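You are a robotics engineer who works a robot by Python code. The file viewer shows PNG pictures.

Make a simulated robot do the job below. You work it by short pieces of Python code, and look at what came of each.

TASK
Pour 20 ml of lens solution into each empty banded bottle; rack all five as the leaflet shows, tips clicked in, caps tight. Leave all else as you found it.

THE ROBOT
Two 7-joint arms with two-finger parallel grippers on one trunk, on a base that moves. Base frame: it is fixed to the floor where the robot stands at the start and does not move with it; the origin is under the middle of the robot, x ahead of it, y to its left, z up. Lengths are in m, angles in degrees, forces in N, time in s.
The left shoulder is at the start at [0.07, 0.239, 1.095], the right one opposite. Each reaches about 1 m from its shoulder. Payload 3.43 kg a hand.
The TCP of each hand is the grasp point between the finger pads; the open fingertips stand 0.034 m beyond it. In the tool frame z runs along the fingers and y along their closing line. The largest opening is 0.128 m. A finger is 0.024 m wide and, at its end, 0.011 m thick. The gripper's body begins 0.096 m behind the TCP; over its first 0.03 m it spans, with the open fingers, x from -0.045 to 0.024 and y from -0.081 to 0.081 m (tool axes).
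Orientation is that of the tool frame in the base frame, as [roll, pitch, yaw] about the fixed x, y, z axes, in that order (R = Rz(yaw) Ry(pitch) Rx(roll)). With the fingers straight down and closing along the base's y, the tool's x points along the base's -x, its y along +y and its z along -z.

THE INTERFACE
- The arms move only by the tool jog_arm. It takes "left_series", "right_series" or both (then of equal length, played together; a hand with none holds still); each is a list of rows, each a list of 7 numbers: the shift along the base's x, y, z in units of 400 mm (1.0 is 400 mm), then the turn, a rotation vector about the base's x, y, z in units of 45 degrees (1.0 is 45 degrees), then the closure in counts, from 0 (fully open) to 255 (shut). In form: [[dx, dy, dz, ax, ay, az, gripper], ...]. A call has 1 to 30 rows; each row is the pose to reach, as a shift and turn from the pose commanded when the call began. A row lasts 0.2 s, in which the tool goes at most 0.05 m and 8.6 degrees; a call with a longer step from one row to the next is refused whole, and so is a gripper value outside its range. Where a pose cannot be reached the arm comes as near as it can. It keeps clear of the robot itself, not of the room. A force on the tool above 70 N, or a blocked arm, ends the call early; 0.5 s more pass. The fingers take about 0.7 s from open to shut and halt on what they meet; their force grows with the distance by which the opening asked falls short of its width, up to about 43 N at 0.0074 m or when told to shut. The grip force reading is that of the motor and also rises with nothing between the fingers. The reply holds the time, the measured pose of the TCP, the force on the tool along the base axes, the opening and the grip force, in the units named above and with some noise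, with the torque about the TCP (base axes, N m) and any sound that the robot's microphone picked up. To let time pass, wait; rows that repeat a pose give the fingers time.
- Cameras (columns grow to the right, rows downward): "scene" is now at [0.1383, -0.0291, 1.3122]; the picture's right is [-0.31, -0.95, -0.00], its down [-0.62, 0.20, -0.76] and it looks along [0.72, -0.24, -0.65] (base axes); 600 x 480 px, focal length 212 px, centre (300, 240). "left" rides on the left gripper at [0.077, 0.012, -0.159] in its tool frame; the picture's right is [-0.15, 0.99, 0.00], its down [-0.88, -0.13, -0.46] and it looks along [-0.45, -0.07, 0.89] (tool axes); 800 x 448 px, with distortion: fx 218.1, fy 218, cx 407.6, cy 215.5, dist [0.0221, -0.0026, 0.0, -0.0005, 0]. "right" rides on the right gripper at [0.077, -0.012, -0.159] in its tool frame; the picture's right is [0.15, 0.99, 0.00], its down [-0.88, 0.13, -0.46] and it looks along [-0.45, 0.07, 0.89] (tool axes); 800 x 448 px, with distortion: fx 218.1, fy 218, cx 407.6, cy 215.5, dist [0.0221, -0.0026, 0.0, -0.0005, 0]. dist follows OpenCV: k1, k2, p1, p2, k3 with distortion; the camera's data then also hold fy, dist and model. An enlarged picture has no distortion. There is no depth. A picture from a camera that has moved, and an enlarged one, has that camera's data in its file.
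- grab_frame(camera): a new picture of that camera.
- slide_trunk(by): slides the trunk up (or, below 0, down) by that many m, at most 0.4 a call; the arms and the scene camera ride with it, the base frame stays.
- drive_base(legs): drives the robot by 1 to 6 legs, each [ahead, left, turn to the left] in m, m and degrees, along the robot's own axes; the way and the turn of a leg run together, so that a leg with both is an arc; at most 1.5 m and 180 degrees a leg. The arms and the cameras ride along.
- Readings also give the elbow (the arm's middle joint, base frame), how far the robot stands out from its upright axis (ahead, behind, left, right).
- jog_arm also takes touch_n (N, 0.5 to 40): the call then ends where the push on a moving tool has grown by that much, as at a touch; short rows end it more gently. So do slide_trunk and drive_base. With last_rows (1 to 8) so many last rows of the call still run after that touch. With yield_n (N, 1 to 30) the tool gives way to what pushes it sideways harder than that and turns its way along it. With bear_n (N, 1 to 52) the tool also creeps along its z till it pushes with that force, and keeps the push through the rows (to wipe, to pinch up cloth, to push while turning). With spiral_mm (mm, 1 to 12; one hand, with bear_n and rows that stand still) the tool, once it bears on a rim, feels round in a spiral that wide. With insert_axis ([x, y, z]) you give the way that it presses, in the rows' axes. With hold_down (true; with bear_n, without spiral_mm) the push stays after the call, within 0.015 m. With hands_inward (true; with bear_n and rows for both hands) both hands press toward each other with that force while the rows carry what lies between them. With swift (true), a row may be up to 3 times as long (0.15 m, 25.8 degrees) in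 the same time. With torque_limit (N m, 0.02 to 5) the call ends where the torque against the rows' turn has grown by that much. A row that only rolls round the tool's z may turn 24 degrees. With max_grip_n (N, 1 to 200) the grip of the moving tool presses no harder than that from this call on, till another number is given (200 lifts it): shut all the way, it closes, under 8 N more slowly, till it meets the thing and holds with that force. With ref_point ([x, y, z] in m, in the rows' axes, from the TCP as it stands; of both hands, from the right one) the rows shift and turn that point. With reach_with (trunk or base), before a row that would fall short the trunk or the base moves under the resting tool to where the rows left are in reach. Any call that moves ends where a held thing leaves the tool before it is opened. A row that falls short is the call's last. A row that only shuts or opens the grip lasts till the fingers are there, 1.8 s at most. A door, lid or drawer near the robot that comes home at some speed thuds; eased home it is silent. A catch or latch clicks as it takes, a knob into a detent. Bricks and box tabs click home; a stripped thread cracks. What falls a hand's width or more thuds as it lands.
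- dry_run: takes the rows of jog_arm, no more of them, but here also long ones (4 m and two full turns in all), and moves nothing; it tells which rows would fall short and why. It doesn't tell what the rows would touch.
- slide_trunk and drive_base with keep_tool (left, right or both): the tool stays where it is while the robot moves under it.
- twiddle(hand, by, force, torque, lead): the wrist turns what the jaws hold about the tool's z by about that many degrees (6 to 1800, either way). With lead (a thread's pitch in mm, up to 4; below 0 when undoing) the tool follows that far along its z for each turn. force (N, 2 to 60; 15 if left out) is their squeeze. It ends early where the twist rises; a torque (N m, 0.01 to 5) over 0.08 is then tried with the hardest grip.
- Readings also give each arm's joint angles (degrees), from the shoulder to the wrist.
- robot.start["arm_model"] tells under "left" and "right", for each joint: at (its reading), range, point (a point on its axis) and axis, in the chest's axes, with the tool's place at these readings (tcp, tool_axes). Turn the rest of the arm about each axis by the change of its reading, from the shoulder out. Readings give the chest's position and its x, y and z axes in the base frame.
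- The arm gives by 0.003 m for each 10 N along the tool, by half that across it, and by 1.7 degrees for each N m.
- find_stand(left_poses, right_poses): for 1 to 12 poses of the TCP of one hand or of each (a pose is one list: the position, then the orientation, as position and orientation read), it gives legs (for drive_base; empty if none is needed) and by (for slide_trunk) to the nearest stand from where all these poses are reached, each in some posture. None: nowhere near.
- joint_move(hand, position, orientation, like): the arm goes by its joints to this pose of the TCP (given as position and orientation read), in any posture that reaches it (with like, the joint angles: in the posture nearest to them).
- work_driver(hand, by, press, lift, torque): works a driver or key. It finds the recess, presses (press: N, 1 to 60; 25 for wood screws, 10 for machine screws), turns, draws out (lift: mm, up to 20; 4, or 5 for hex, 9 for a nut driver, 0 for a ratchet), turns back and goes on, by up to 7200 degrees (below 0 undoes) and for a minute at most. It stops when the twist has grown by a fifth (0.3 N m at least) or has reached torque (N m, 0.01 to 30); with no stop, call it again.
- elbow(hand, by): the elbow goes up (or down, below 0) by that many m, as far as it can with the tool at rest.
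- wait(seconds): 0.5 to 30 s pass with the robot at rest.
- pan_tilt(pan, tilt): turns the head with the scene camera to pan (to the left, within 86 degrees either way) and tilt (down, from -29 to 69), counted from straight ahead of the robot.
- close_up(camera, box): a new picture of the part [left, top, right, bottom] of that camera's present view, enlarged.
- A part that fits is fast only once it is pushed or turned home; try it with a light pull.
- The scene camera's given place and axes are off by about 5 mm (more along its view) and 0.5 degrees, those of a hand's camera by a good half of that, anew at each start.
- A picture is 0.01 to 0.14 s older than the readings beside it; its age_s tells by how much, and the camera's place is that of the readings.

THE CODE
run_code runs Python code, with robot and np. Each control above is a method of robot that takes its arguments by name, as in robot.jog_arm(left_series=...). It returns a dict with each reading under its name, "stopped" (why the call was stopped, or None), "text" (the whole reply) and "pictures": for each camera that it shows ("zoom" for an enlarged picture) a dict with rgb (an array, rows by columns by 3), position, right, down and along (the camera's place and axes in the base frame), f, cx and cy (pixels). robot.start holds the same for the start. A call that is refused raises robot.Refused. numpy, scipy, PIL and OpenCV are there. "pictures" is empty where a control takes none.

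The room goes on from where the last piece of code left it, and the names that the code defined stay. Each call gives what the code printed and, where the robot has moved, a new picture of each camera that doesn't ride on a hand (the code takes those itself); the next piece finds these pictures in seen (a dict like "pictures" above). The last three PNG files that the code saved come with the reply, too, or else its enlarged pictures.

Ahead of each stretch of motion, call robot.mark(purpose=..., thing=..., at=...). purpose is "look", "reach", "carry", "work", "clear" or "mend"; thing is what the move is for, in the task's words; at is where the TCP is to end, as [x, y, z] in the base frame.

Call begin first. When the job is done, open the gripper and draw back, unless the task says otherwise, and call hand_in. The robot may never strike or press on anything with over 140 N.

Request:
begin()

```text
The code runs in /workdir/runs/start0.
t: 0.0
left_position: [0.6207, 0.0635, 0.9914]
left_orientation: [179.9, -0.1, -179.9]
left_wrist_force: [-0.7, -0.1, -0.2]
left_torque: [0.02, 0.02, 0.01]
left_gripper_width: 0.128
left_grasp_force: 0.1
left_joint angles: [87.0, 18.0, -63.8, 90.5, 86.9, -115.2, 71.2]
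left_elbow: [0.4863, 0.3415, 1.0898]
right_position: [0.3774, -0.3617, 1.0159]
right_orientation: [180.0, -0.2, -180.0]
right_wrist_force: [-0.9, 0.1, 0.0]
right_torque: [-0.03, 0.02, -0.02]
right_gripper_width: 0.1279
right_grasp_force: 0.0
right_joint angles: [84.1, 69.5, -49.9, 135.1, -65.7, 115.1, -109.6]
right_elbow: [0.2439, -0.6318, 1.0969]
trunk travel left (down, up): [-0.575, 0.365]
robot x, y, heading: [-0.0012, 0.0002, 0.2]
stands out: [0.671, 0.299, 0.423, 0.714]
chest position: [0.0048, -0.0014, 1.0935]
chest axes: [[1.0, 0.0, -0.0038], [0.0, 1.0, 0.0013], [0.0038, -0.0013, 1.0]]
head pan, tilt: [-18.2, 40.1]
at 0 s; pictures: scene
```

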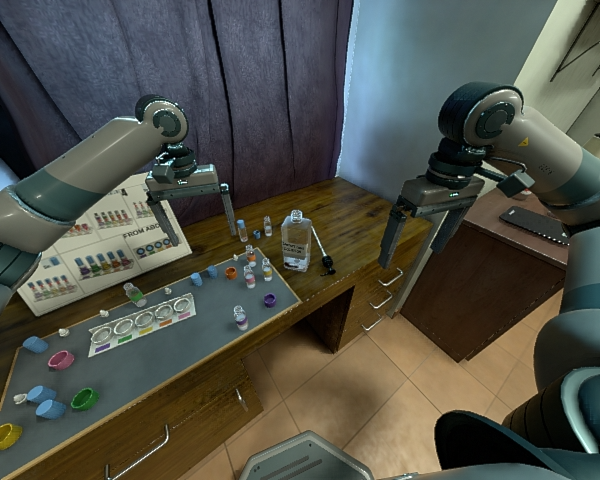

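```python
from PIL import Image
print(robot.start.keys())
print(robot.start['arm_model'])
def sv(p,n): Image.fromarray(np.asarray(p['rgb']).astype('uint8')).save(n)
r=robot.close_up(camera='scene',box=[0,160,200,320]); sv(r['pictures']['zoom'],'a.png'); print(r['text'])
r=robot.close_up(camera='scene',box=[170,190,350,334]); sv(r['pictures']['zoom'],'b.png')
r=robot.close_up(camera='scene',box=[0,280,220,456]); sv(r['pictures']['zoom'],'c.png')
print({k:v for k,v in r['pictures']['zoom'].items() if k!='rgb'}, r['pictures']['zoom']['rgb'].shape)
```

```text
dict_keys(['stopped', 'text', 't', 'left_position', 'left_orientation', 'left_wrist_force', 'left_torque', 'left_gripper_width', 'left_grasp_force', 'left_joint angles', 'left_elbow', 'right_position', 'right_orientation', 'right_wrist_force', 'right_torque', 'right_gripper_width', 'right_grasp_force', 'right_joint angles', 'right_elbow', 'trunk travel left (down, up)', 'robot x, y, heading', 'stands out', 'chest position', 'chest axes', 'head pan, tilt', 'pictures', 'arm_model'])
{'left': {'at': [87.02, 17.96, -63.82, 90.54, 86.94, -115.2, 71.25], 'range': [[-66.0, 170.0], [-23.0, 147.0], [-147.0, 147.0], [2.0, 144.0], [-164.0, 164.0], [-115.0, 115.0], [-172.0, 172.0]], 'point': [[0.0658, 0.1648, 0.0004], [0.0658, 0.2409, 0.0003], [0.1879, 0.2805, -0.0057], [0.4826, 0.3451, -0.0055], [0.5448, 0.2628, 0.0393], [0.6109, 0.0668, 0.1375], [0.6113, 0.0668, 0.0825]], 'axis': [[0.0, -1.0, 0.0013], [0.0482, 0.0013, 0.9988], [-0.9502, -0.3083, 0.0463], [0.0927, -0.4209, -0.9024], [-0.2888, 0.8559, -0.4289], [-0.9466, -0.3224, -0.006], [-0.0067, 0.0013, 1.0]], 'slides': [False, False, False, False, False, False, False], 'tcp': [0.6125, 0.0665, -0.0985], 'tool_axes': [[-1.0, -0.001, -0.0067], [-0.001, 1.0, -0.0013], [0.0067, -0.0013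, -1.0]]}, 'right': {'at': [84.06, 69.47, -49.95, 135.14, -65.66, 115.12, -109.6], 'range': [[-66.0, 170.0], [-23.0, 147.0], [-147.0, 147.0], [2.0, 144.0], [-164.0, 164.0], [-115.0, 115.0], [-172.0, 172.0]], 'point': [[0.0658, -0.1618, 0.0008], [0.0658, -0.238, 0.0009], [0.1107, -0.3583, -0.0034], [0.2407, -0.6304, 0.0051], [0.2991, -0.5538, 0.0632], [0.368, -0.3583, 0.1604], [0.3684, -0.3584, 0.1054]], 'axis': [[0.0, -1.0, 0.0013], [-0.0996, -0.0013, -0.995], [0.349, -0.9365, -0.0337], [-0.5233, -0.2246, 0.822], [0.3009, 0.8538, 0.4249], [-0.9421, 0.3354, -0.0067], [0.0065, -0.0019, -1.0]], 'slides': [False, False, False, False, False, False, False], 'tcp': [0.3695, -0.3588, -0.0756], 'tool_axes': [[-1.0, -0.0001, -0.0065], [-0.0001, 1.0, -0.0019], [0.0065, -0.0019, -1.0]]}}
3.00 times; it has an f, cx and cy of its own
{'position': array([ 0.1383, -0.0291,  1.3122]), 'right': array([-3.122e-01, -9.500e-01, -1.000e-04]), 'down': array([-0.6153,  0.2023, -0.7619]), 'along': array([ 0.7239, -0.2378, -0.6477]), 'f': 579.6, 'cx': 818.2, 'cy': -109.1, 'age_s': 0.106} (480, 600, 3)
at 0 s; pictures: a.png, b.png, c.png
```

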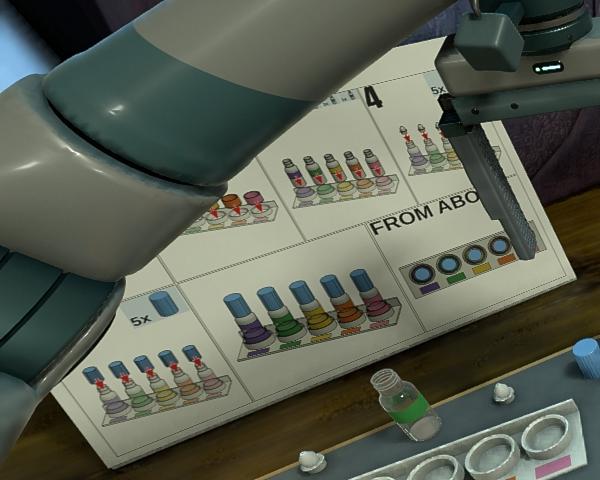

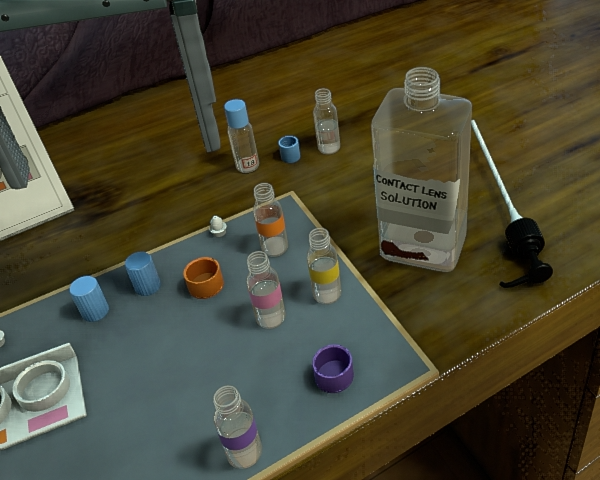

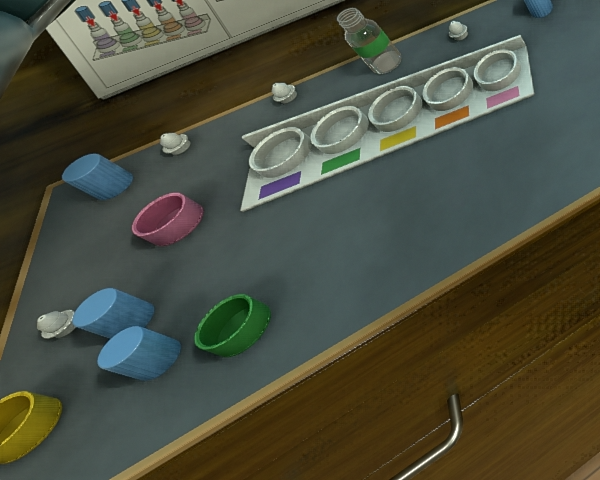

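```python
for c in ['left','right']:
    r=robot.grab_frame(camera=c); p=r['pictures'][c]; sv(p,c+'.png'); print({k:v for k,v in p.items() if k!='rgb'})
```

```text
{'position': array([0.5432, 0.075 , 1.1505]), 'right': array([0.1456, 0.9894, 0.0024]), 'down': array([ 0.881 , -0.1307,  0.4548]), 'along': array([ 0.4503, -0.0641, -0.8905]), 'f': 218.1, 'cx': 407.6, 'cy': 215.5, 'fy': 218.0, 'dist': array([ 0.0221, -0.0026,  0.    , -0.0005,  0.    ]), 'model': 'radial', 'age_s': 0.082}
{'position': array([ 0.2989, -0.3731,  1.1741]), 'right': array([-0.1464,  0.9892,  0.0021]), 'down': array([0.8815, 0.1296, 0.454 ]), 'along': array([ 0.4489,  0.0683, -0.891 ]), 'f': 218.1, 'cx': 407.6, 'cy': 215.5, 'fy': 218.0, 'dist': array([ 0.0221, -0.0026,  0.    , -0.0005,  0.    ]), 'model': 'radial', 'age_s': 0.092}
at 0 s; pictures: left.png, right.png
```

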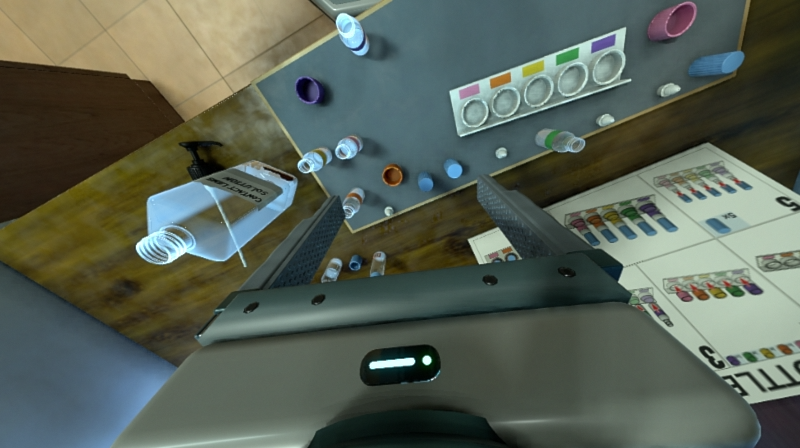

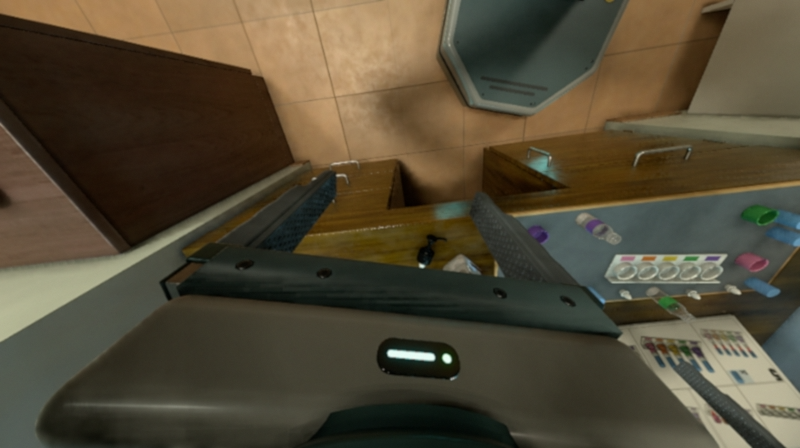

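```python
def zoom(cam,box,n=None,rot=0):
    r=robot.close_up(camera=cam,box=list(box)); p=r['pictures']['zoom']
    if n:
        im=Image.fromarray(np.asarray(p['rgb']).astype('uint8'))
        if rot: im=im.rotate(rot,expand=True)
        im.save(n)
    return p
p=zoom('left',[540,130,800,400],'a.png',180)
p=zoom('left',[260,10,480,230],'b.png',180)
p=zoom('left',[430,0,760,180],'c.png',180)
print(p['rgb'].shape)
```

```text
(448, 800, 3)
at 0 s; pictures: a.png, b.png, c.png
```

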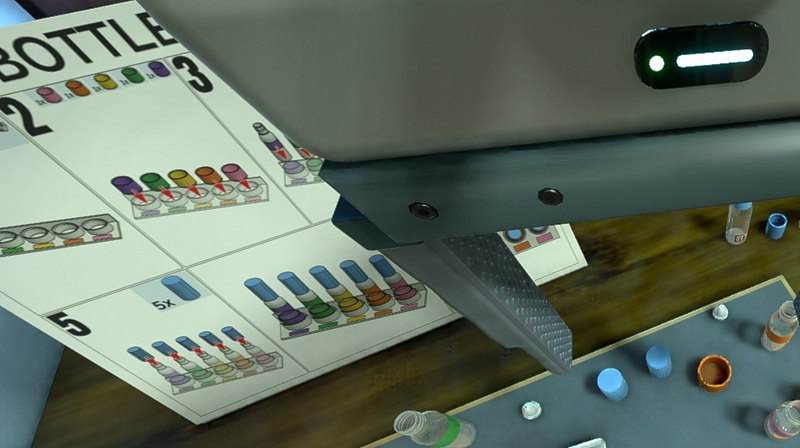

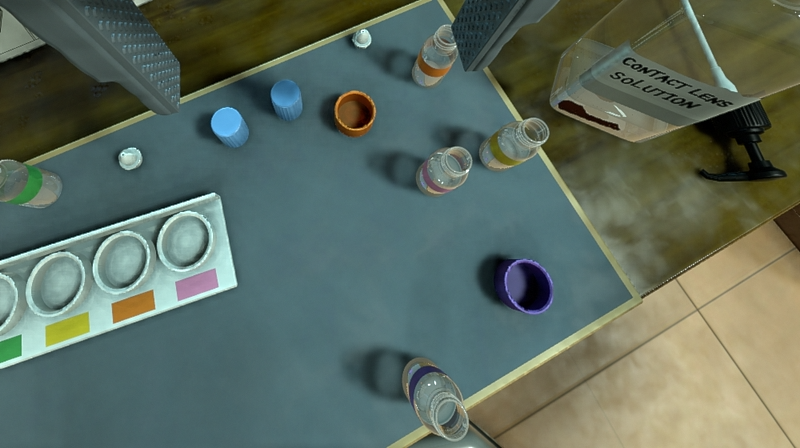

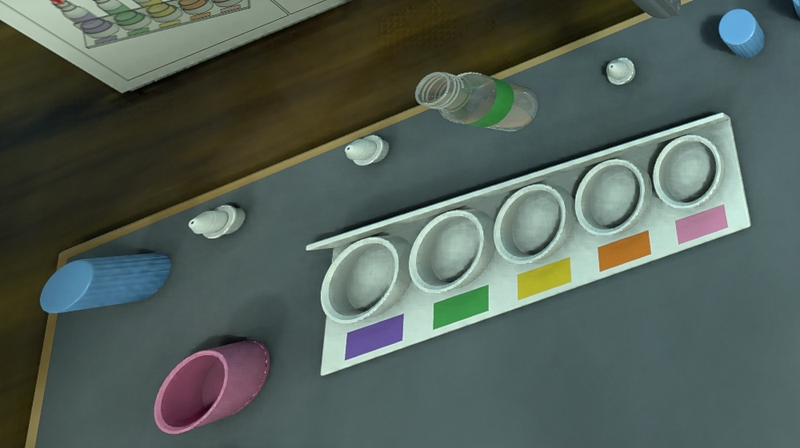

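```python
p=zoom('scene',[225,235,300,295],'a.png')
p=zoom('scene',[215,280,290,340],'b.png')
p=zoom('scene',[100,270,175,330],'c.png')
```

```text
at 0 s; pictures: a.png, b.png, c.png
```

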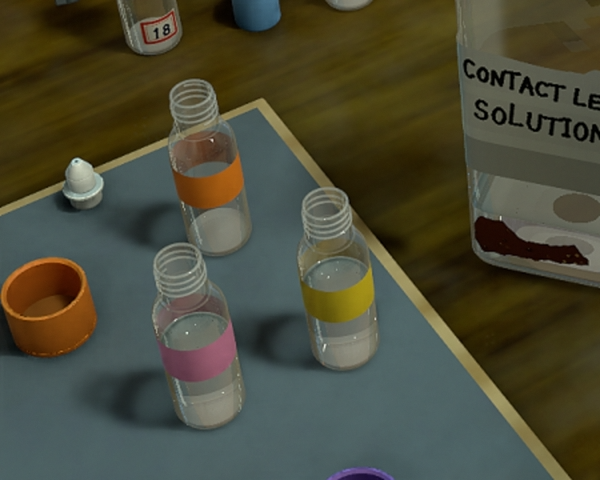

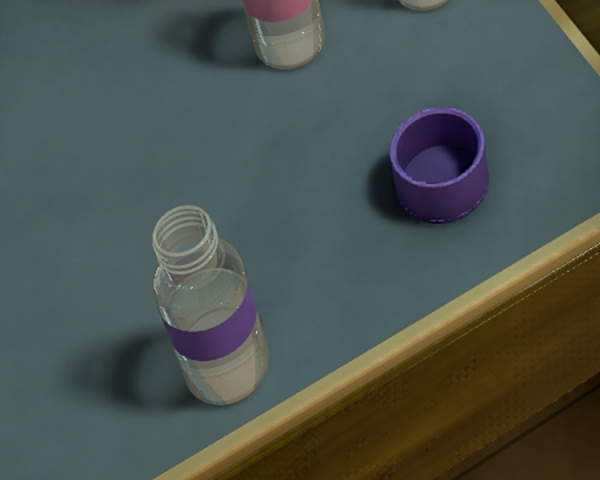

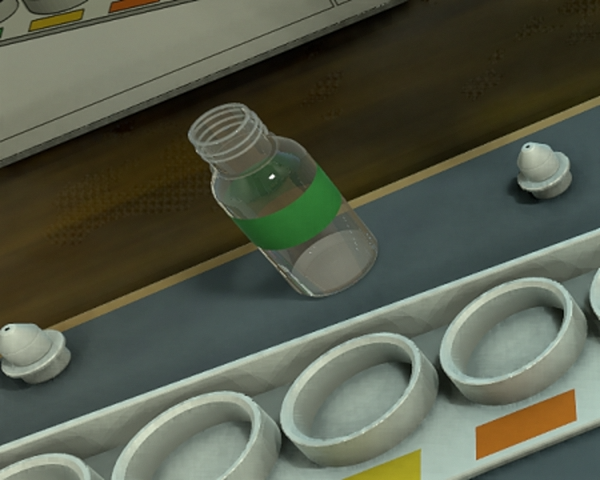

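```python
p=zoom('scene',[255,200,345,280],'a.png')
p=zoom('scene',[220,205,285,255],'b.png')
p=zoom('left',[120,130,330,280],'c.png',180)
```

```text
at 0 s; pictures: a.png, b.png, c.png
```

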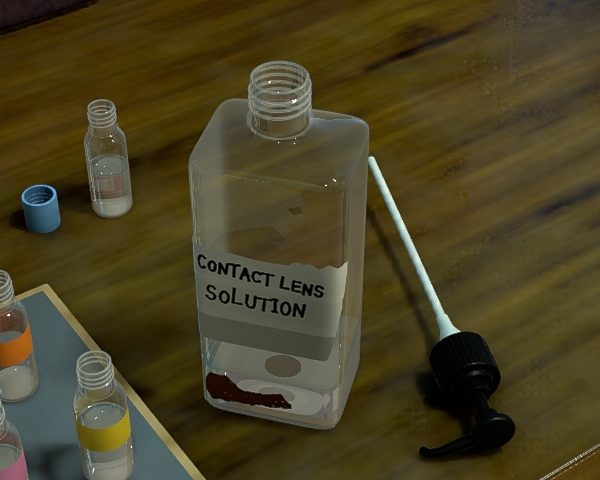

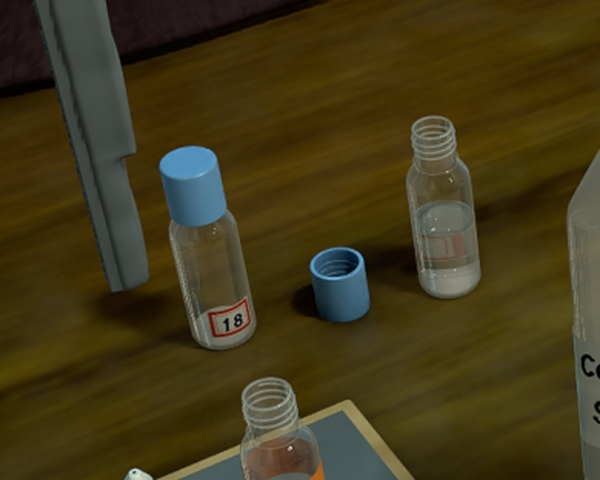

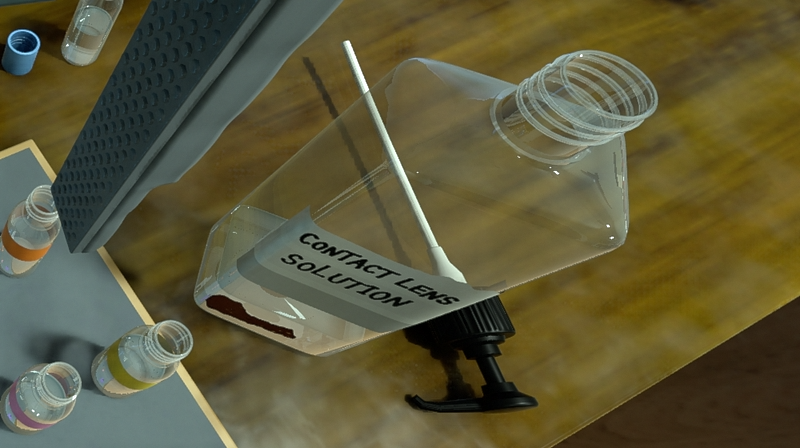

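```python
import cv2
from scipy.spatial.transform import Rotation as Rot
def ray(p,u,v):
    x=(u-p['cx'])/p['f']; y=(v-p['cy'])/p.get('fy',p['f'])
    if p.get('dist') is not None:
        q=cv2.undistortPoints(np.array([[[u,v]]],float),np.array([[p['f'],0,p['cx']],[0,p['fy'],p['cy']],[0,0,1]]),np.array(p['dist']))
        x,y=q[0,0]
    d=np.array(p['right'])*x+np.array(p['down'])*y+np.array(p['along'])
    return np.array(p['position'],float),d/np.linalg.norm(d)
def onz(p,u,v,z):
    o,d=ray(p,u,v); return o+d*(z-o[2])/d[2]
def tri(obs):
    A=np.zeros((3,3));b=np.zeros(3);rs=[]
    for p,u,v in obs:
        o,d=ray(p,u,v);M=np.eye(3)-np.outer(d,d);A+=M;b+=M@o;rs.append((o,d))
    X=np.linalg.solve(A,b)
    return X,[float(np.linalg.norm(np.cross(X-o,d))) for o,d in rs]
def proj(p,X):
    X=np.asarray(X,float); D=X-np.array(p['position'])
    z=D@np.array(p['along']); x=D@np.array(p['right'])/z; y=D@np.array(p['down'])/z
    if p.get('dist') is not None:
        k1,k2,p1,p2,k3=p['dist']; r2=x*x+y*y; s=1+k1*r2+k2*r2*r2+k3*r2**3
        x,y=x*s+2*p1*x*y+p2*(r2+2*x*x), y*s+p1*(r2+2*y*y)+2*p2*x*y
    return np.stack([p['cx']+p['f']*x,p['cy']+p.get('fy',p['f'])*y],-1)
S0=robot.grab_frame(camera='scene')['pictures']['scene']
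L0=robot.grab_frame(camera='left')['pictures']['left']
R0=robot.grab_frame(camera='right')['pictures']['right']
np.set_printoptions(precision=4,suppress=True,linewidth=150)
for n,a,b in [('matFR',(301.5,302),(256,83)),('matBR',(258,248),(352,233)),('rackFR',(196,314),(449,90)),('rackFL',(88.5,357),(627,27)),('purple sleeve top',(270,298),(307,90)),('orange sleeve top',(231,271),(392,175))]:
    print(n,tri([(S0,*a),(L0,*b)]))
```

```text
matFR (array([ 0.4839, -0.1476,  0.7581]), [0.00043270270508663993, 0.00043270270508671783])
matBR (array([ 0.7565, -0.0668,  0.7679]), [0.004577856294515443, 0.004577856294515501])
rackFR (array([0.5339, 0.1445, 0.7674]), [0.003865204303541498, 0.00386520430354157])
rackFL (array([0.4976, 0.3914, 0.7592]), [0.00315979251873475, 0.0031597925187349])
purple sleeve top (array([ 0.5057, -0.0607,  0.7902]), [0.002280259199202881, 0.0022802591992029486])
orange sleeve top (array([0.6436, 0.037 , 0.7924]), [0.002784249164644382, 0.002784249164644446])
at 0 s; pictures: none, as the robot has not moved
```

```python
from PIL import ImageDraw
def ortho(p,z,x0,x1,y0,y1,res=0.001,grid=0.05):
    xs=np.arange(x1,x0,-res); ys=np.arange(y1,y0,-res)
    X,Y=np.meshgrid(xs,ys,indexing='ij'); P=np.stack([X,Y,np.full_like(X,z)],-1)
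    uv=proj(p,P).astype('float32')
    im=cv2.remap(np.asarray(p['rgb']).astype('uint8'),uv[...,0],uv[...,1],cv2.INTER_CUBIC)
    im=Image.fromarray(im); d=ImageDraw.Draw(im)
    if grid:
        for x in np.arange(np.ceil(x0/grid)*grid,x1,grid):
            v=(x1-x)/res; d.line([(0,v),(8,v)],fill=(255,255,0)); d.text((10,v-5),'%.3f'%x,fill=(255,255,0))
            for y in np.arange(np.ceil(y0/grid)*grid,y1,grid):
                u=(y1-y)/res; d.point([(u,v),(u+1,v),(u-1,v),(u,v+1),(u,v-1)],fill=(255,0,0))
        for y in np.arange(np.ceil(y0/grid)*grid,y1,grid):
            u=(y1-y)/res; d.line([(u,0),(u,8)],fill=(255,255,0)); d.text((u-12,10),'%.3f'%y,fill=(255,255,0))
    return im
Sz=zoom('scene',[0,180,375,480])
ortho(Sz,0.76,0.2,0.95,-0.4,0.7).save('a.png')
ortho(L0,0.76,0.2,0.95,-0.4,0.7).save('b.png')
ortho(R0,0.76,0.2,0.95,-0.4,0.7).save('c.png')
```

```text
at 0 s; pictures: a.png, b.png, c.png
```

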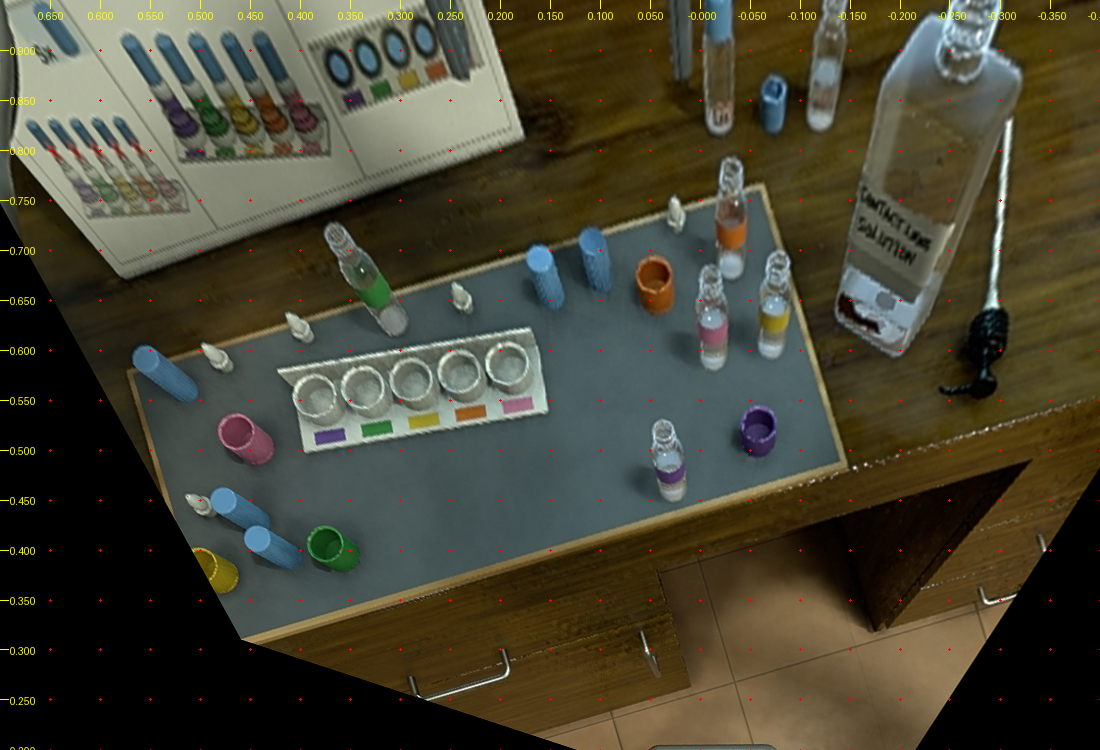

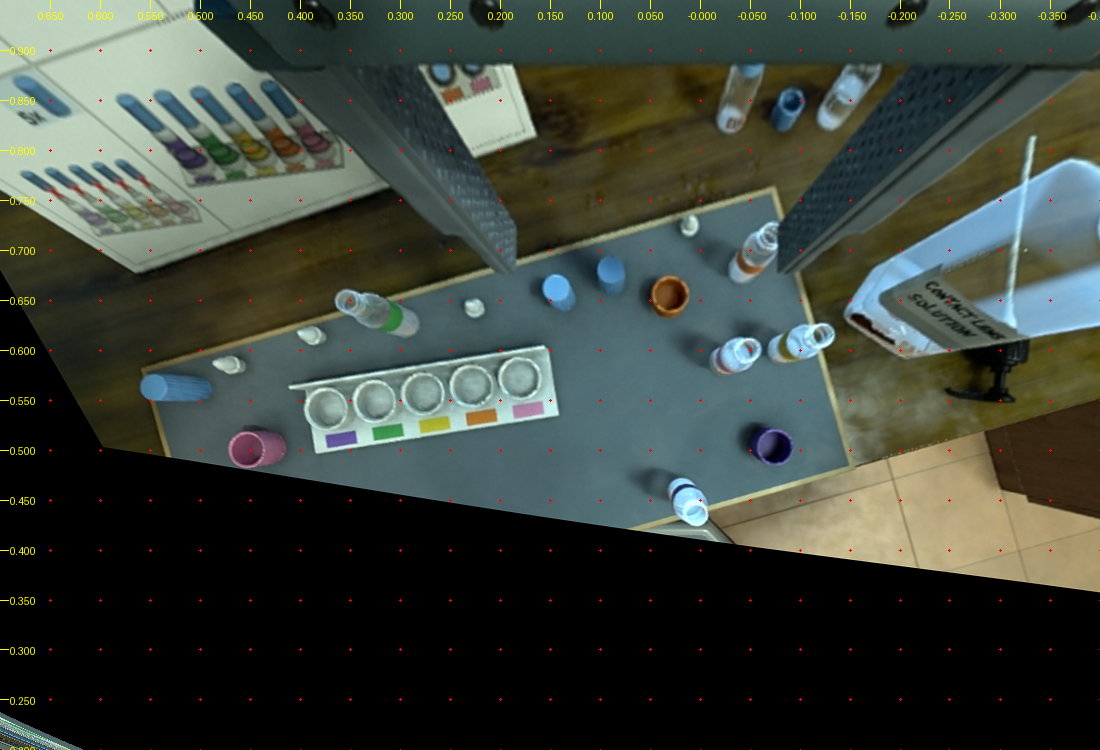

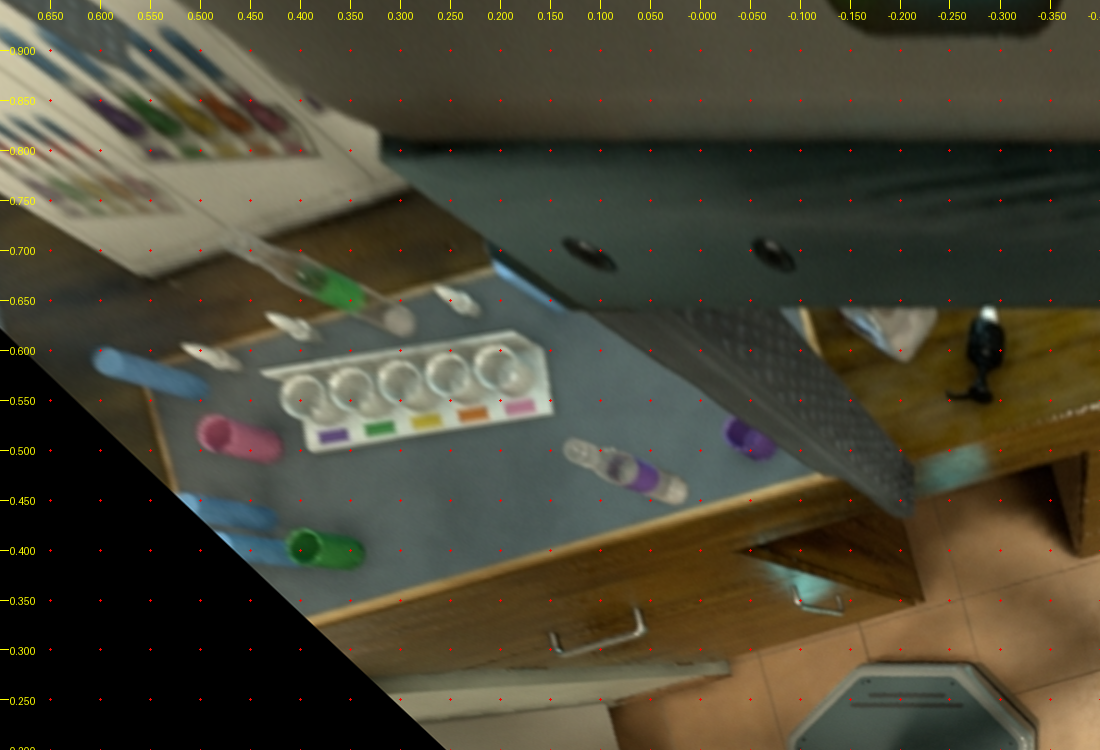

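```python
for c in ['scene','left','right']:
    for i in range(3):
        r=robot.grab_frame(camera=c); p=r['pictures'][c]; print(c,p['position'],p['right'],p['down'],p['along'])
print(r.keys()); print(r['text'])
p=zoom('left',[290,150,530,284],'a.png'); print({k:v for k,v in p.items() if k!='rgb'})
p=zoom('scene',[130,150,260,254],'b.png')
p=zoom('scene',[360,165,500,277],'c.png')
```

```text
scene [ 0.1383 -0.0291  1.3122] [-0.3122 -0.95   -0.0001] [-0.6153  0.2023 -0.7619] [ 0.7239 -0.2378 -0.6477]
scene [ 0.1383 -0.0291  1.3122] [-0.3122 -0.95   -0.0001] [-0.6153  0.2023 -0.7619] [ 0.7239 -0.2378 -0.6477]
scene [ 0.1383 -0.0291  1.3122] [-0.3122 -0.95   -0.0001] [-0.6153  0.2023 -0.7619] [ 0.7239 -0.2378 -0.6477]
left [0.5432 0.075  1.1505] [0.1456 0.9894 0.0024] [ 0.881  -0.1307  0.4548] [ 0.4503 -0.0641 -0.8905]
left [0.5432 0.075  1.1505] [0.1456 0.9894 0.0024] [ 0.881  -0.1307  0.4548] [ 0.4503 -0.0641 -0.8905]
left [0.5432 0.075  1.1505] [0.1456 0.9894 0.0024] [ 0.881  -0.1307  0.4548] [ 0.4503 -0.0641 -0.8905]
right [ 0.2989 -0.3731  1.1741] [-0.1464  0.9892  0.0021] [0.8815 0.1296 0.454 ] [ 0.4489  0.0683 -0.891 ]
right [ 0.2989 -0.3731  1.1741] [-0.1464  0.9892  0.0021] [0.8815 0.1296 0.454 ] [ 0.4489  0.0683 -0.891 ]
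right [ 0.2989 -0.3731  1.1741] [-0.1464  0.9892  0.0021] [0.8815 0.1296 0.454 ] [ 0.4489  0.0683 -0.891 ]
dict_keys(['stopped', 'text', 'taken', 'pictures'])
taken
{'position': array([0.5432, 0.075 , 1.1505]), 'right': array([0.1456, 0.9894, 0.0024]), 'down': array([ 0.881 , -0.1307,  0.4548]), 'along': array([ 0.4503, -0.0641, -0.8905]), 'f': 730.5, 'cx': 391.7, 'cy': 218.9, 'age_s': 0.082}
at 0 s; pictures: a.png, b.png, c.png
```

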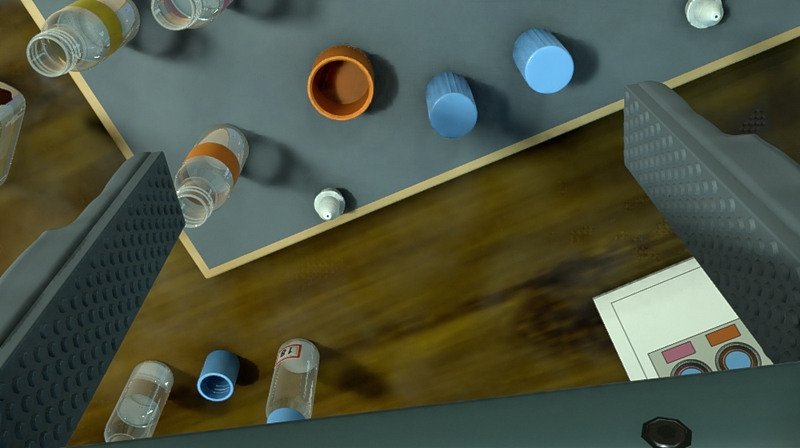

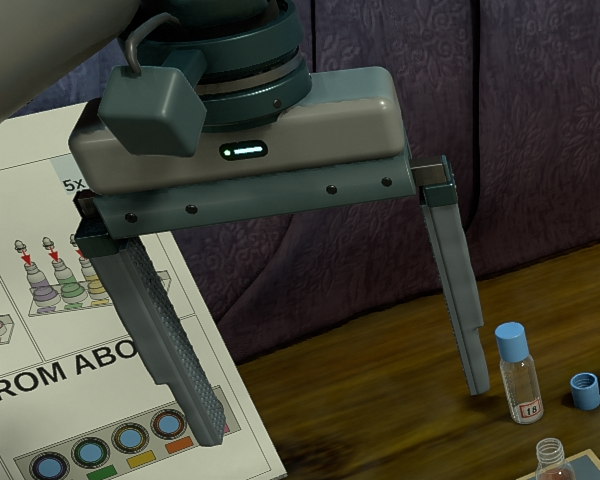

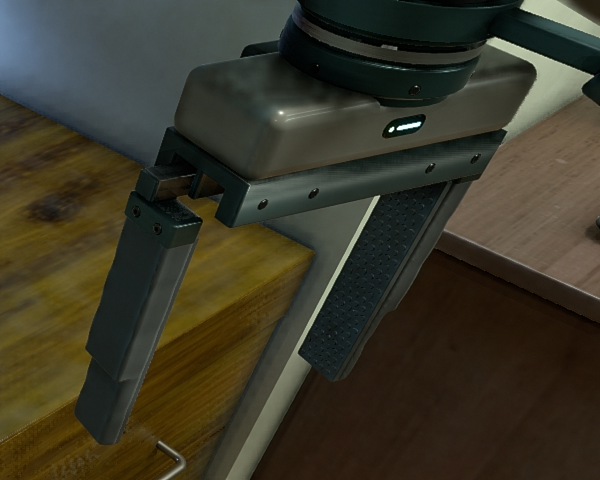

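```python
def RR(o): return Rot.from_euler('xyz',o,degrees=True).as_matrix()
ST=robot.start
def toolpose(r,h): return np.array(r[h+'_position'],float),RR(r[h+'_orientation'])
def pil(p): return Image.fromarray(np.asarray(p['rgb']).astype('uint8'))
def poly(d,p,pts,col=(255,0,0),close=True,s=1):
    uv=proj(p,np.array(pts)); uv=[tuple((x+0.5)*s-0.5) for x in uv]
    d.line(uv+([uv[0]] if close else []),fill=col)
def fingers(im,p,P,R,w):
    d=ImageDraw.Draw(im)
    for s in (1,-1):
        pts=[(0.012,s*w/2,-0.03),(0.012,s*w/2,0.034),(-0.012,s*w/2,0.034),(-0.012,s*w/2,-0.03)]
        poly(d,p,[P+R@np.array(q) for q in pts],close=False)
        pts=[(0.012,s*w/2,0.034),(0.012,s*(w/2+0.011),0.034),(-0.012,s*(w/2+0.011),0.034),(-0.012,s*w/2,0.034)]
        poly(d,p,[P+R@np.array(q) for q in pts],col=(0,255,0))
    return im
PL,RL=toolpose(ST,'left');PR,RRr=toolpose(ST,'right')
za=zoom('left',[290,150,530,284]); fingers(pil(za),za,PL,RL,0.128).save('a.png')
zb=zoom('scene',[155,190,255,270]); fingers(pil(zb),zb,PL,RL,0.128).save('b.png')
zc=zoom('scene',[365,200,465,280]); fingers(pil(zc),zc,PR,RRr,0.128).save('c.png')
```

```text
at 0 s; pictures: a.png, b.png, c.png
```

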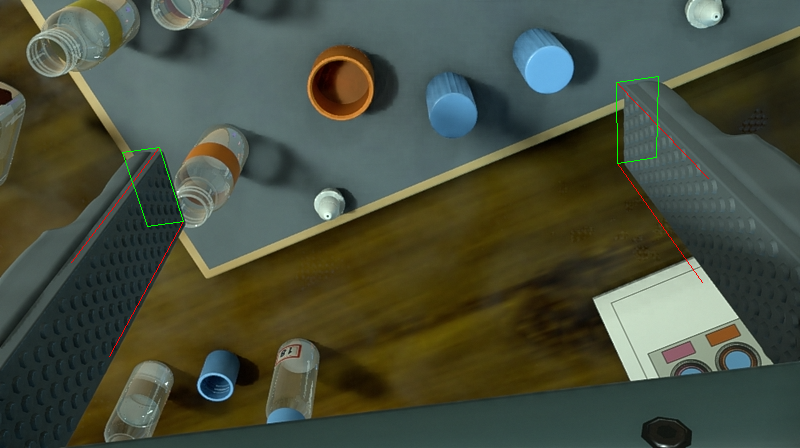

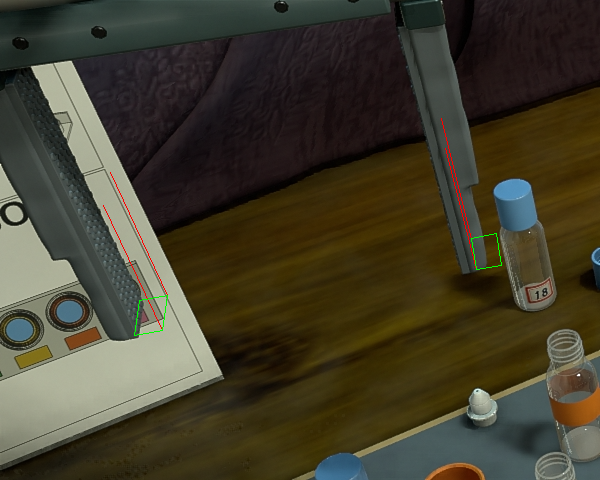

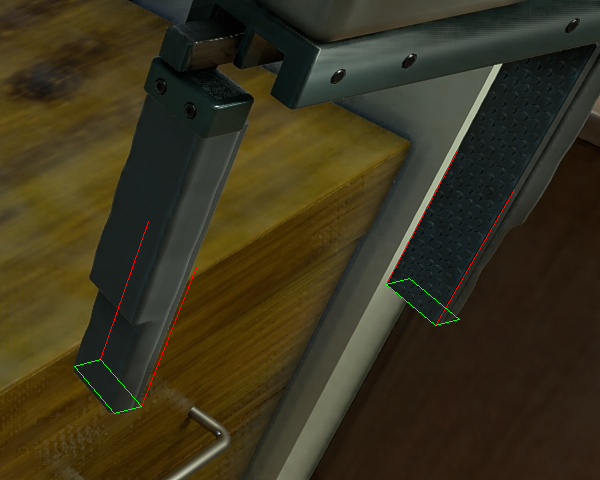

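```python
SIZE={'scene':(600,480),'left':(800,448),'right':(800,448)}
def zat(cam,X,k=6.0,base=None):
    "enlarged picture centred on the world point X"
    if base is None: base=robot.grab_frame(camera=cam)['pictures'][cam]
    u,v=proj(base,X); W,H=SIZE[cam]; w,h=W/k,H/k
    l=min(max(u-w/2,0),W-w); t=min(max(v-h/2,0),H-h)
    p=zoom(cam,[float(l),float(t),float(l+w),float(t+h)]); p['cam']=cam
    return p
def crop(p,uv,half=50,s=3,label=''):
    u0,v0=int(round(uv[0]))-half,int(round(uv[1]))-half
    im=pil(p).crop((u0,v0,u0+2*half,v0+2*half)).resize((2*half*s,2*half*s),Image.BICUBIC)
    d=ImageDraw.Draw(im); step=10 if half<=40 else 20
    for u in range((u0//step+1)*step,u0+2*half,step):
        x=(u-u0+0.5)*s; d.line([(x,0),(x,5)],fill=(255,255,0)); d.text((x-8,6),str(u),fill=(255,255,0))
        for v in range((v0//step+1)*step,v0+2*half,step):
            y=(v-v0+0.5)*s; d.point([(x,y)],fill=(255,0,0))
    for v in range((v0//step+1)*step,v0+2*half,step):
        y=(v-v0+0.5)*s; d.line([(0,y),(5,y)],fill=(255,255,0)); d.text((6,y-5),str(v),fill=(255,255,0))
    d.text((2*half*s-100,2*half*s-12),label,fill=(0,255,255))
    return im
def sheet(ims,cols,n):
    w=max(i.size[0] for i in ims);h=max(i.size[1] for i in ims); rows=(len(ims)+cols-1)//cols
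    S=Image.new('RGB',(w*cols,h*rows))
    for i,im in enumerate(ims): S.paste(im,((i%cols)*w,(i//cols)*h))
    S.save(n)
F={'matFR':(0.486,-0.143,0.76),'matBR':(0.758,-0.065,0.76),'matBL':(0.578,0.56,0.76),'leafR':(0.813,0.17,0.76),'leafL':(0.674,0.57,0.76)}
Z={}
ims=[]
for cam,b in (('scene',S0),('left',L0),('right',R0)):
    for n,X in F.items():
        p=zat(cam,X,base=b); Z[cam,n]=p; ims.append(crop(p,proj(p,X),50,3,cam+' '+n))
sheet(ims,5,'a.png')
```

```text
at 0 s; pictures: a.png
```

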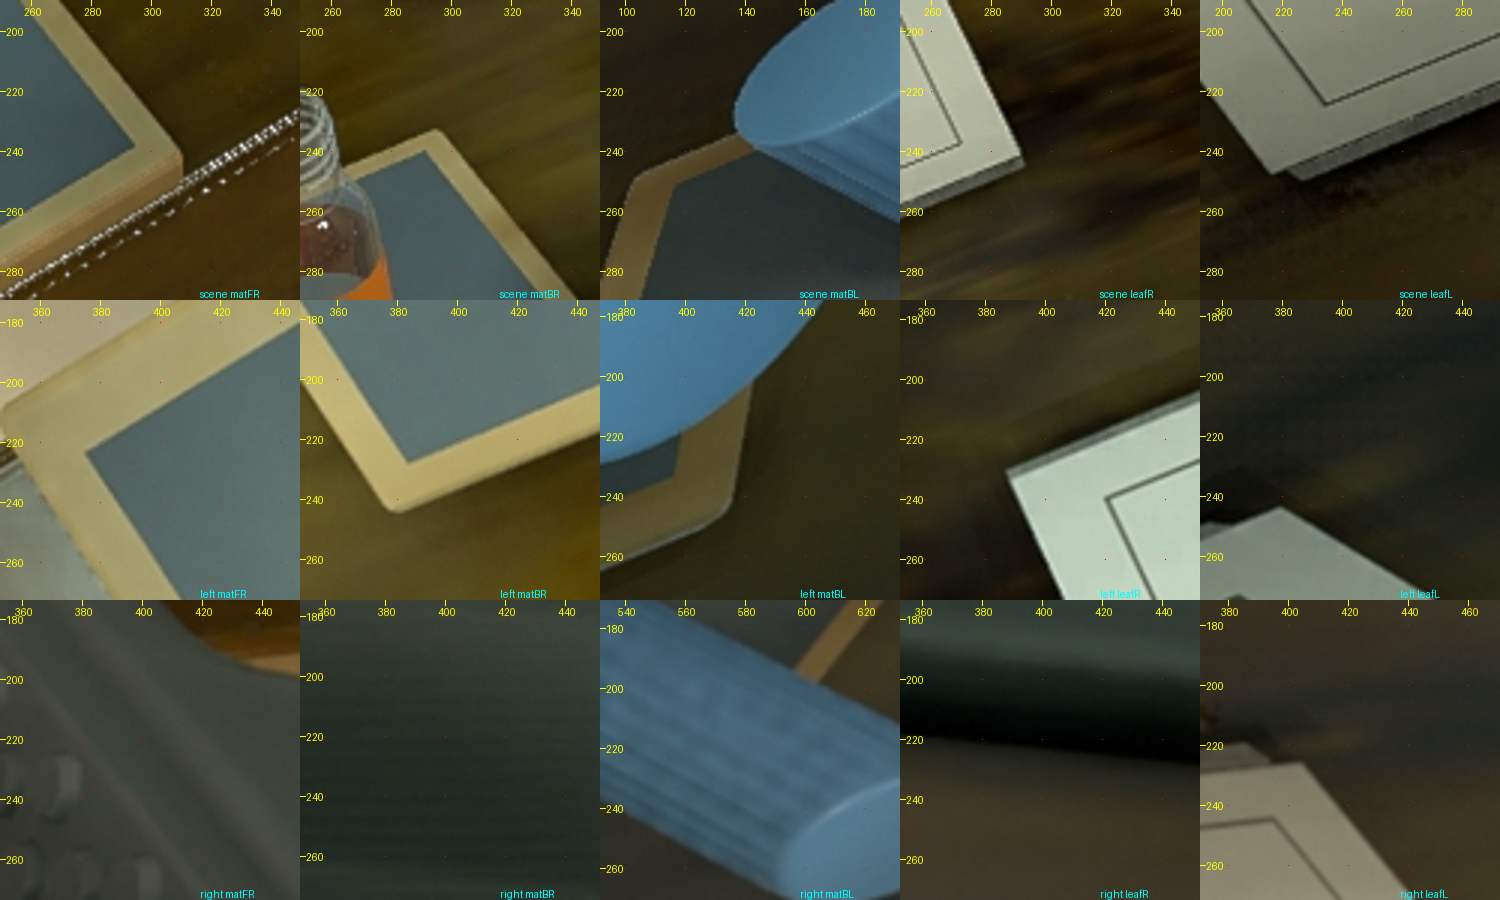

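```python
class Sheet:
    def __init__(s,cols,half=50,sc=3): s.t=[];s.cols=cols;s.half=half;s.sc=sc
    def add(s,p,X,name):
        uv=proj(p,X) if len(X)==3 else X
        u0,v0=int(round(uv[0]))-s.half,int(round(uv[1]))-s.half
        im=pil(p).crop((u0,v0,u0+2*s.half,v0+2*s.half)).resize((2*s.half*s.sc,)*2,Image.BICUBIC)
        ImageDraw.Draw(im).text((3,2*s.half*s.sc-12),p['cam']+' '+name,fill=(0,255,255))
        s.t.append((p,u0,v0,name,im))
    def save(s,n): sheet([t[4] for t in s.t],s.cols,n)
    def pick(s,x,y):
        w=2*s.half*s.sc; i=int(y//w)*s.cols+int(x//w); p,u0,v0,name,_=s.t[i]
        return p,u0+(x%w+0.5)/s.sc-0.5,v0+(y%w+0.5)/s.sc-0.5,name
sh0=Sheet(5)
for cam in ('scene','left','right'):
    for n,X in F.items(): sh0.add(Z[cam,n],X,n)
OBS=[]  # (pic,u,v,name)
for xy in [(135,146),(425,150),(675,185),(961,142),(1326,105),(85,453),(407,463),(674,475),(1105,498),(1272,819)]:
    OBS.append(sh0.pick(*xy))
F2={'tip_a':(0.722,0.015,0.775),'tip_b':(0.641,0.228,0.775),'tip_c':(0.613,0.385,0.775),'tip_d':(0.583,0.465,0.775),'rackFR':(0.536,0.146,0.763)}
sh1=Sheet(5)
for cam,b in (('scene',S0),('left',L0),('right',R0)):
    for n,X in F2.items(): sh1.add(zat(cam,X,base=b),X,n)
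sh1.save('a.png')
# rail screws and fingertips
sh2=Sheet(4,40,4)
def T(P,R,q): return P+R@np.array(q)
for h,P,R,b in (('left',PL,RL,L0),('right',PR,RRr,R0)):
    for cam,bb in (('scene',S0),(h,b)):
        for n,y in (('s1',-0.061),('s2',-0.036),('s3',0.036),('s4',0.061)):
            X=T(P,R,(0.022,y,-0.105)); sh2.add(zat(cam,X,4,base=bb),X,h[0]+n)
sh2.save('b.png')
```

```text
at 0 s; pictures: a.png, b.png
```

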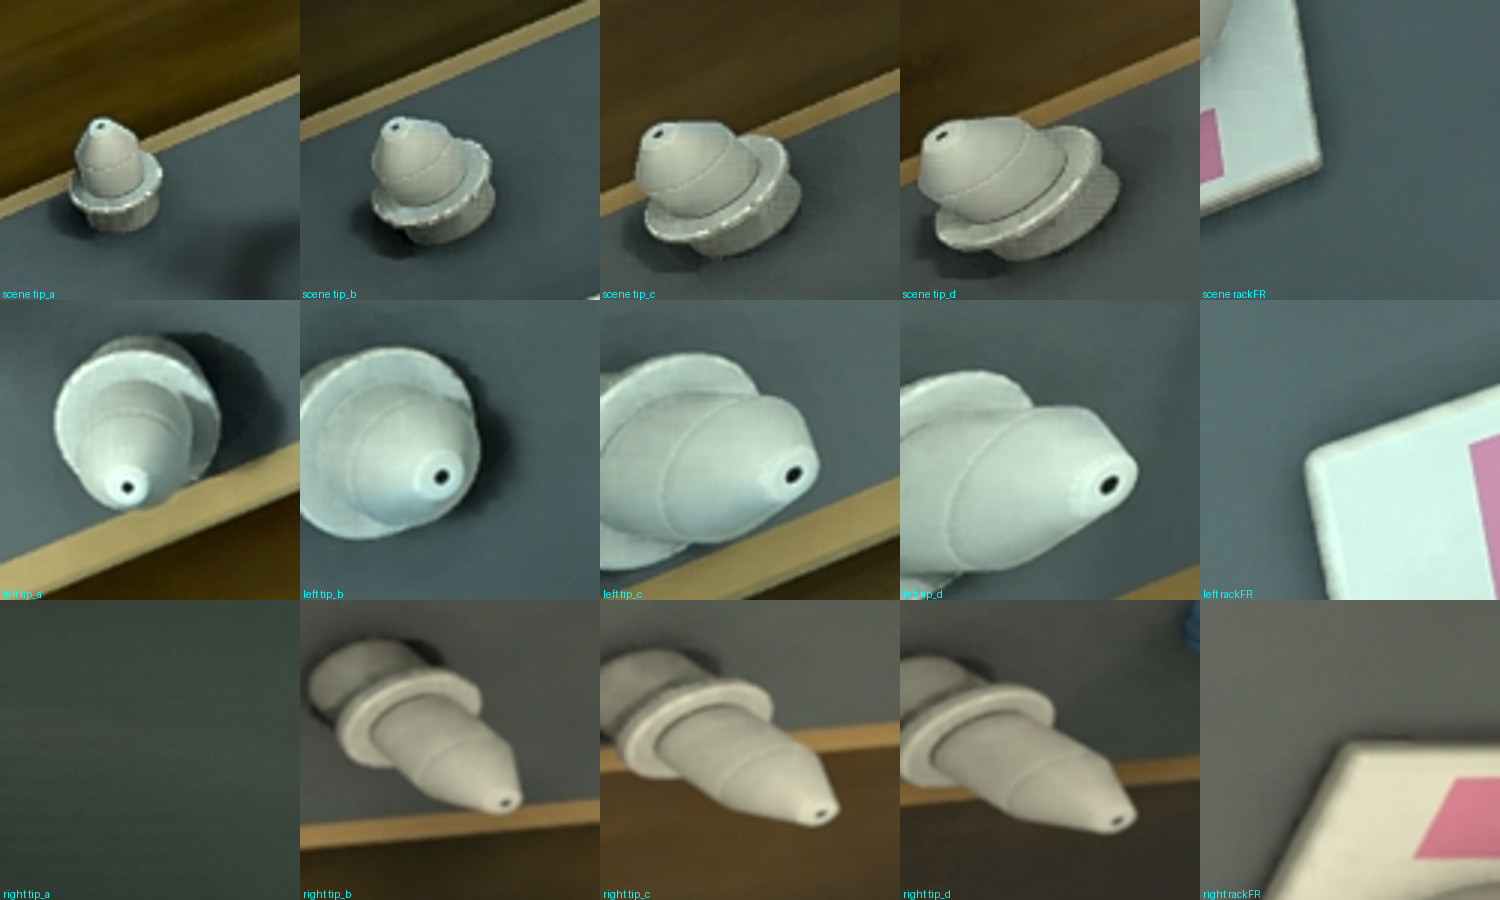

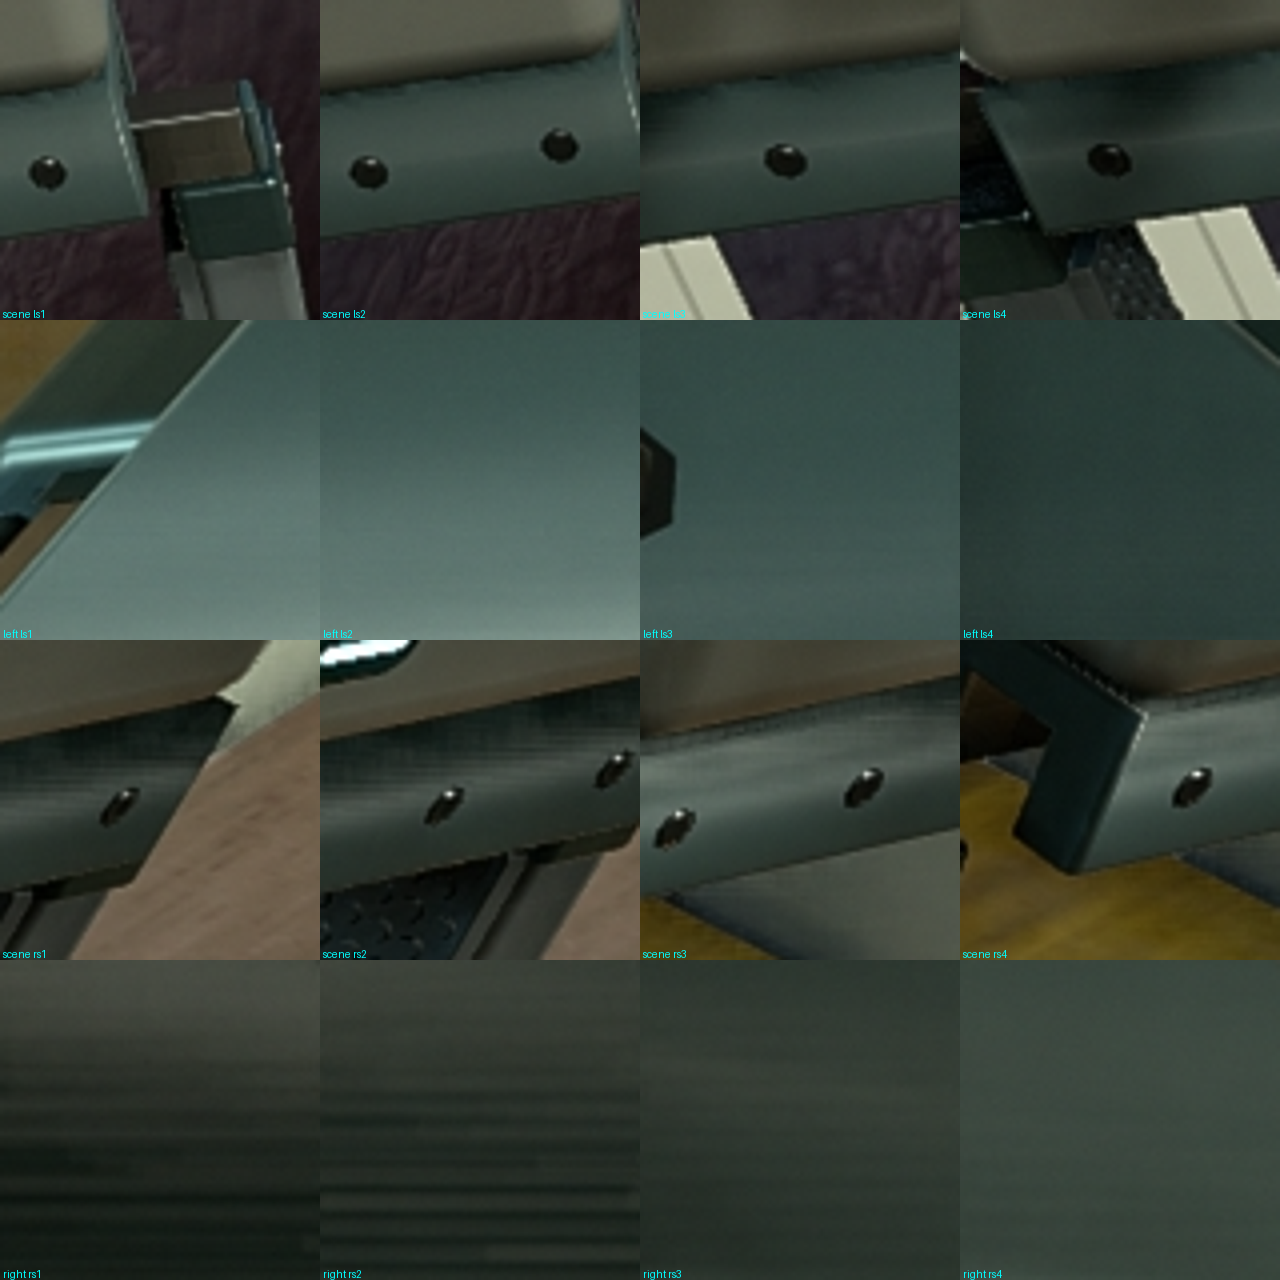

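```python
for xy in [(100,126),(395,126),(658,133),(941,135),(127,487),(441,476),(793,474),(1109,484),(504,802),(821,814),(1117,820)]:
    OBS.append(sh1.pick(*xy))
for xy in [(47,172),(369,172),(785,160),(1108,160),(119,805),(444,805),(863,787),(1191,787)]:
    OBS.append(sh2.pick(*xy))
def zpx(cam,uv,k=6.0,base=None):
    if base is None: base=robot.grab_frame(camera=cam)['pictures'][cam]
    o,d=ray(base,*uv); X=o+d*0.2
    return zat(cam,X,k,base),X
sh3=Sheet(4,40,4)
for h,b,uvs in (('left',L0,[(251,308),(318,299),(490,280),(566,272)]),('right',R0,[(244,265),(324,273),(500,293),(568,301)])):
    for n,uv in zip(('s1','s2','s3','s4'),uvs):
        p,X=zpx(h,uv,3,b); sh3.add(p,X,h[0]+n)
for h,P,R,b in (('left',PL,RL,L0),('right',PR,RRr,R0)):
    for n,q in (('f1',(0.012,-0.064,0.034)),('f2',(-0.012,-0.064,0.034)),('f3',(0.012,0.064,0.034)),('f4',(-0.012,0.064,0.034))):
        X=T(P,R,q); sh3.add(zat(h,X,6,base=b),X,h[0]+n)
sh3.save('a.png')
```

```text
at 0 s; pictures: a.png
```

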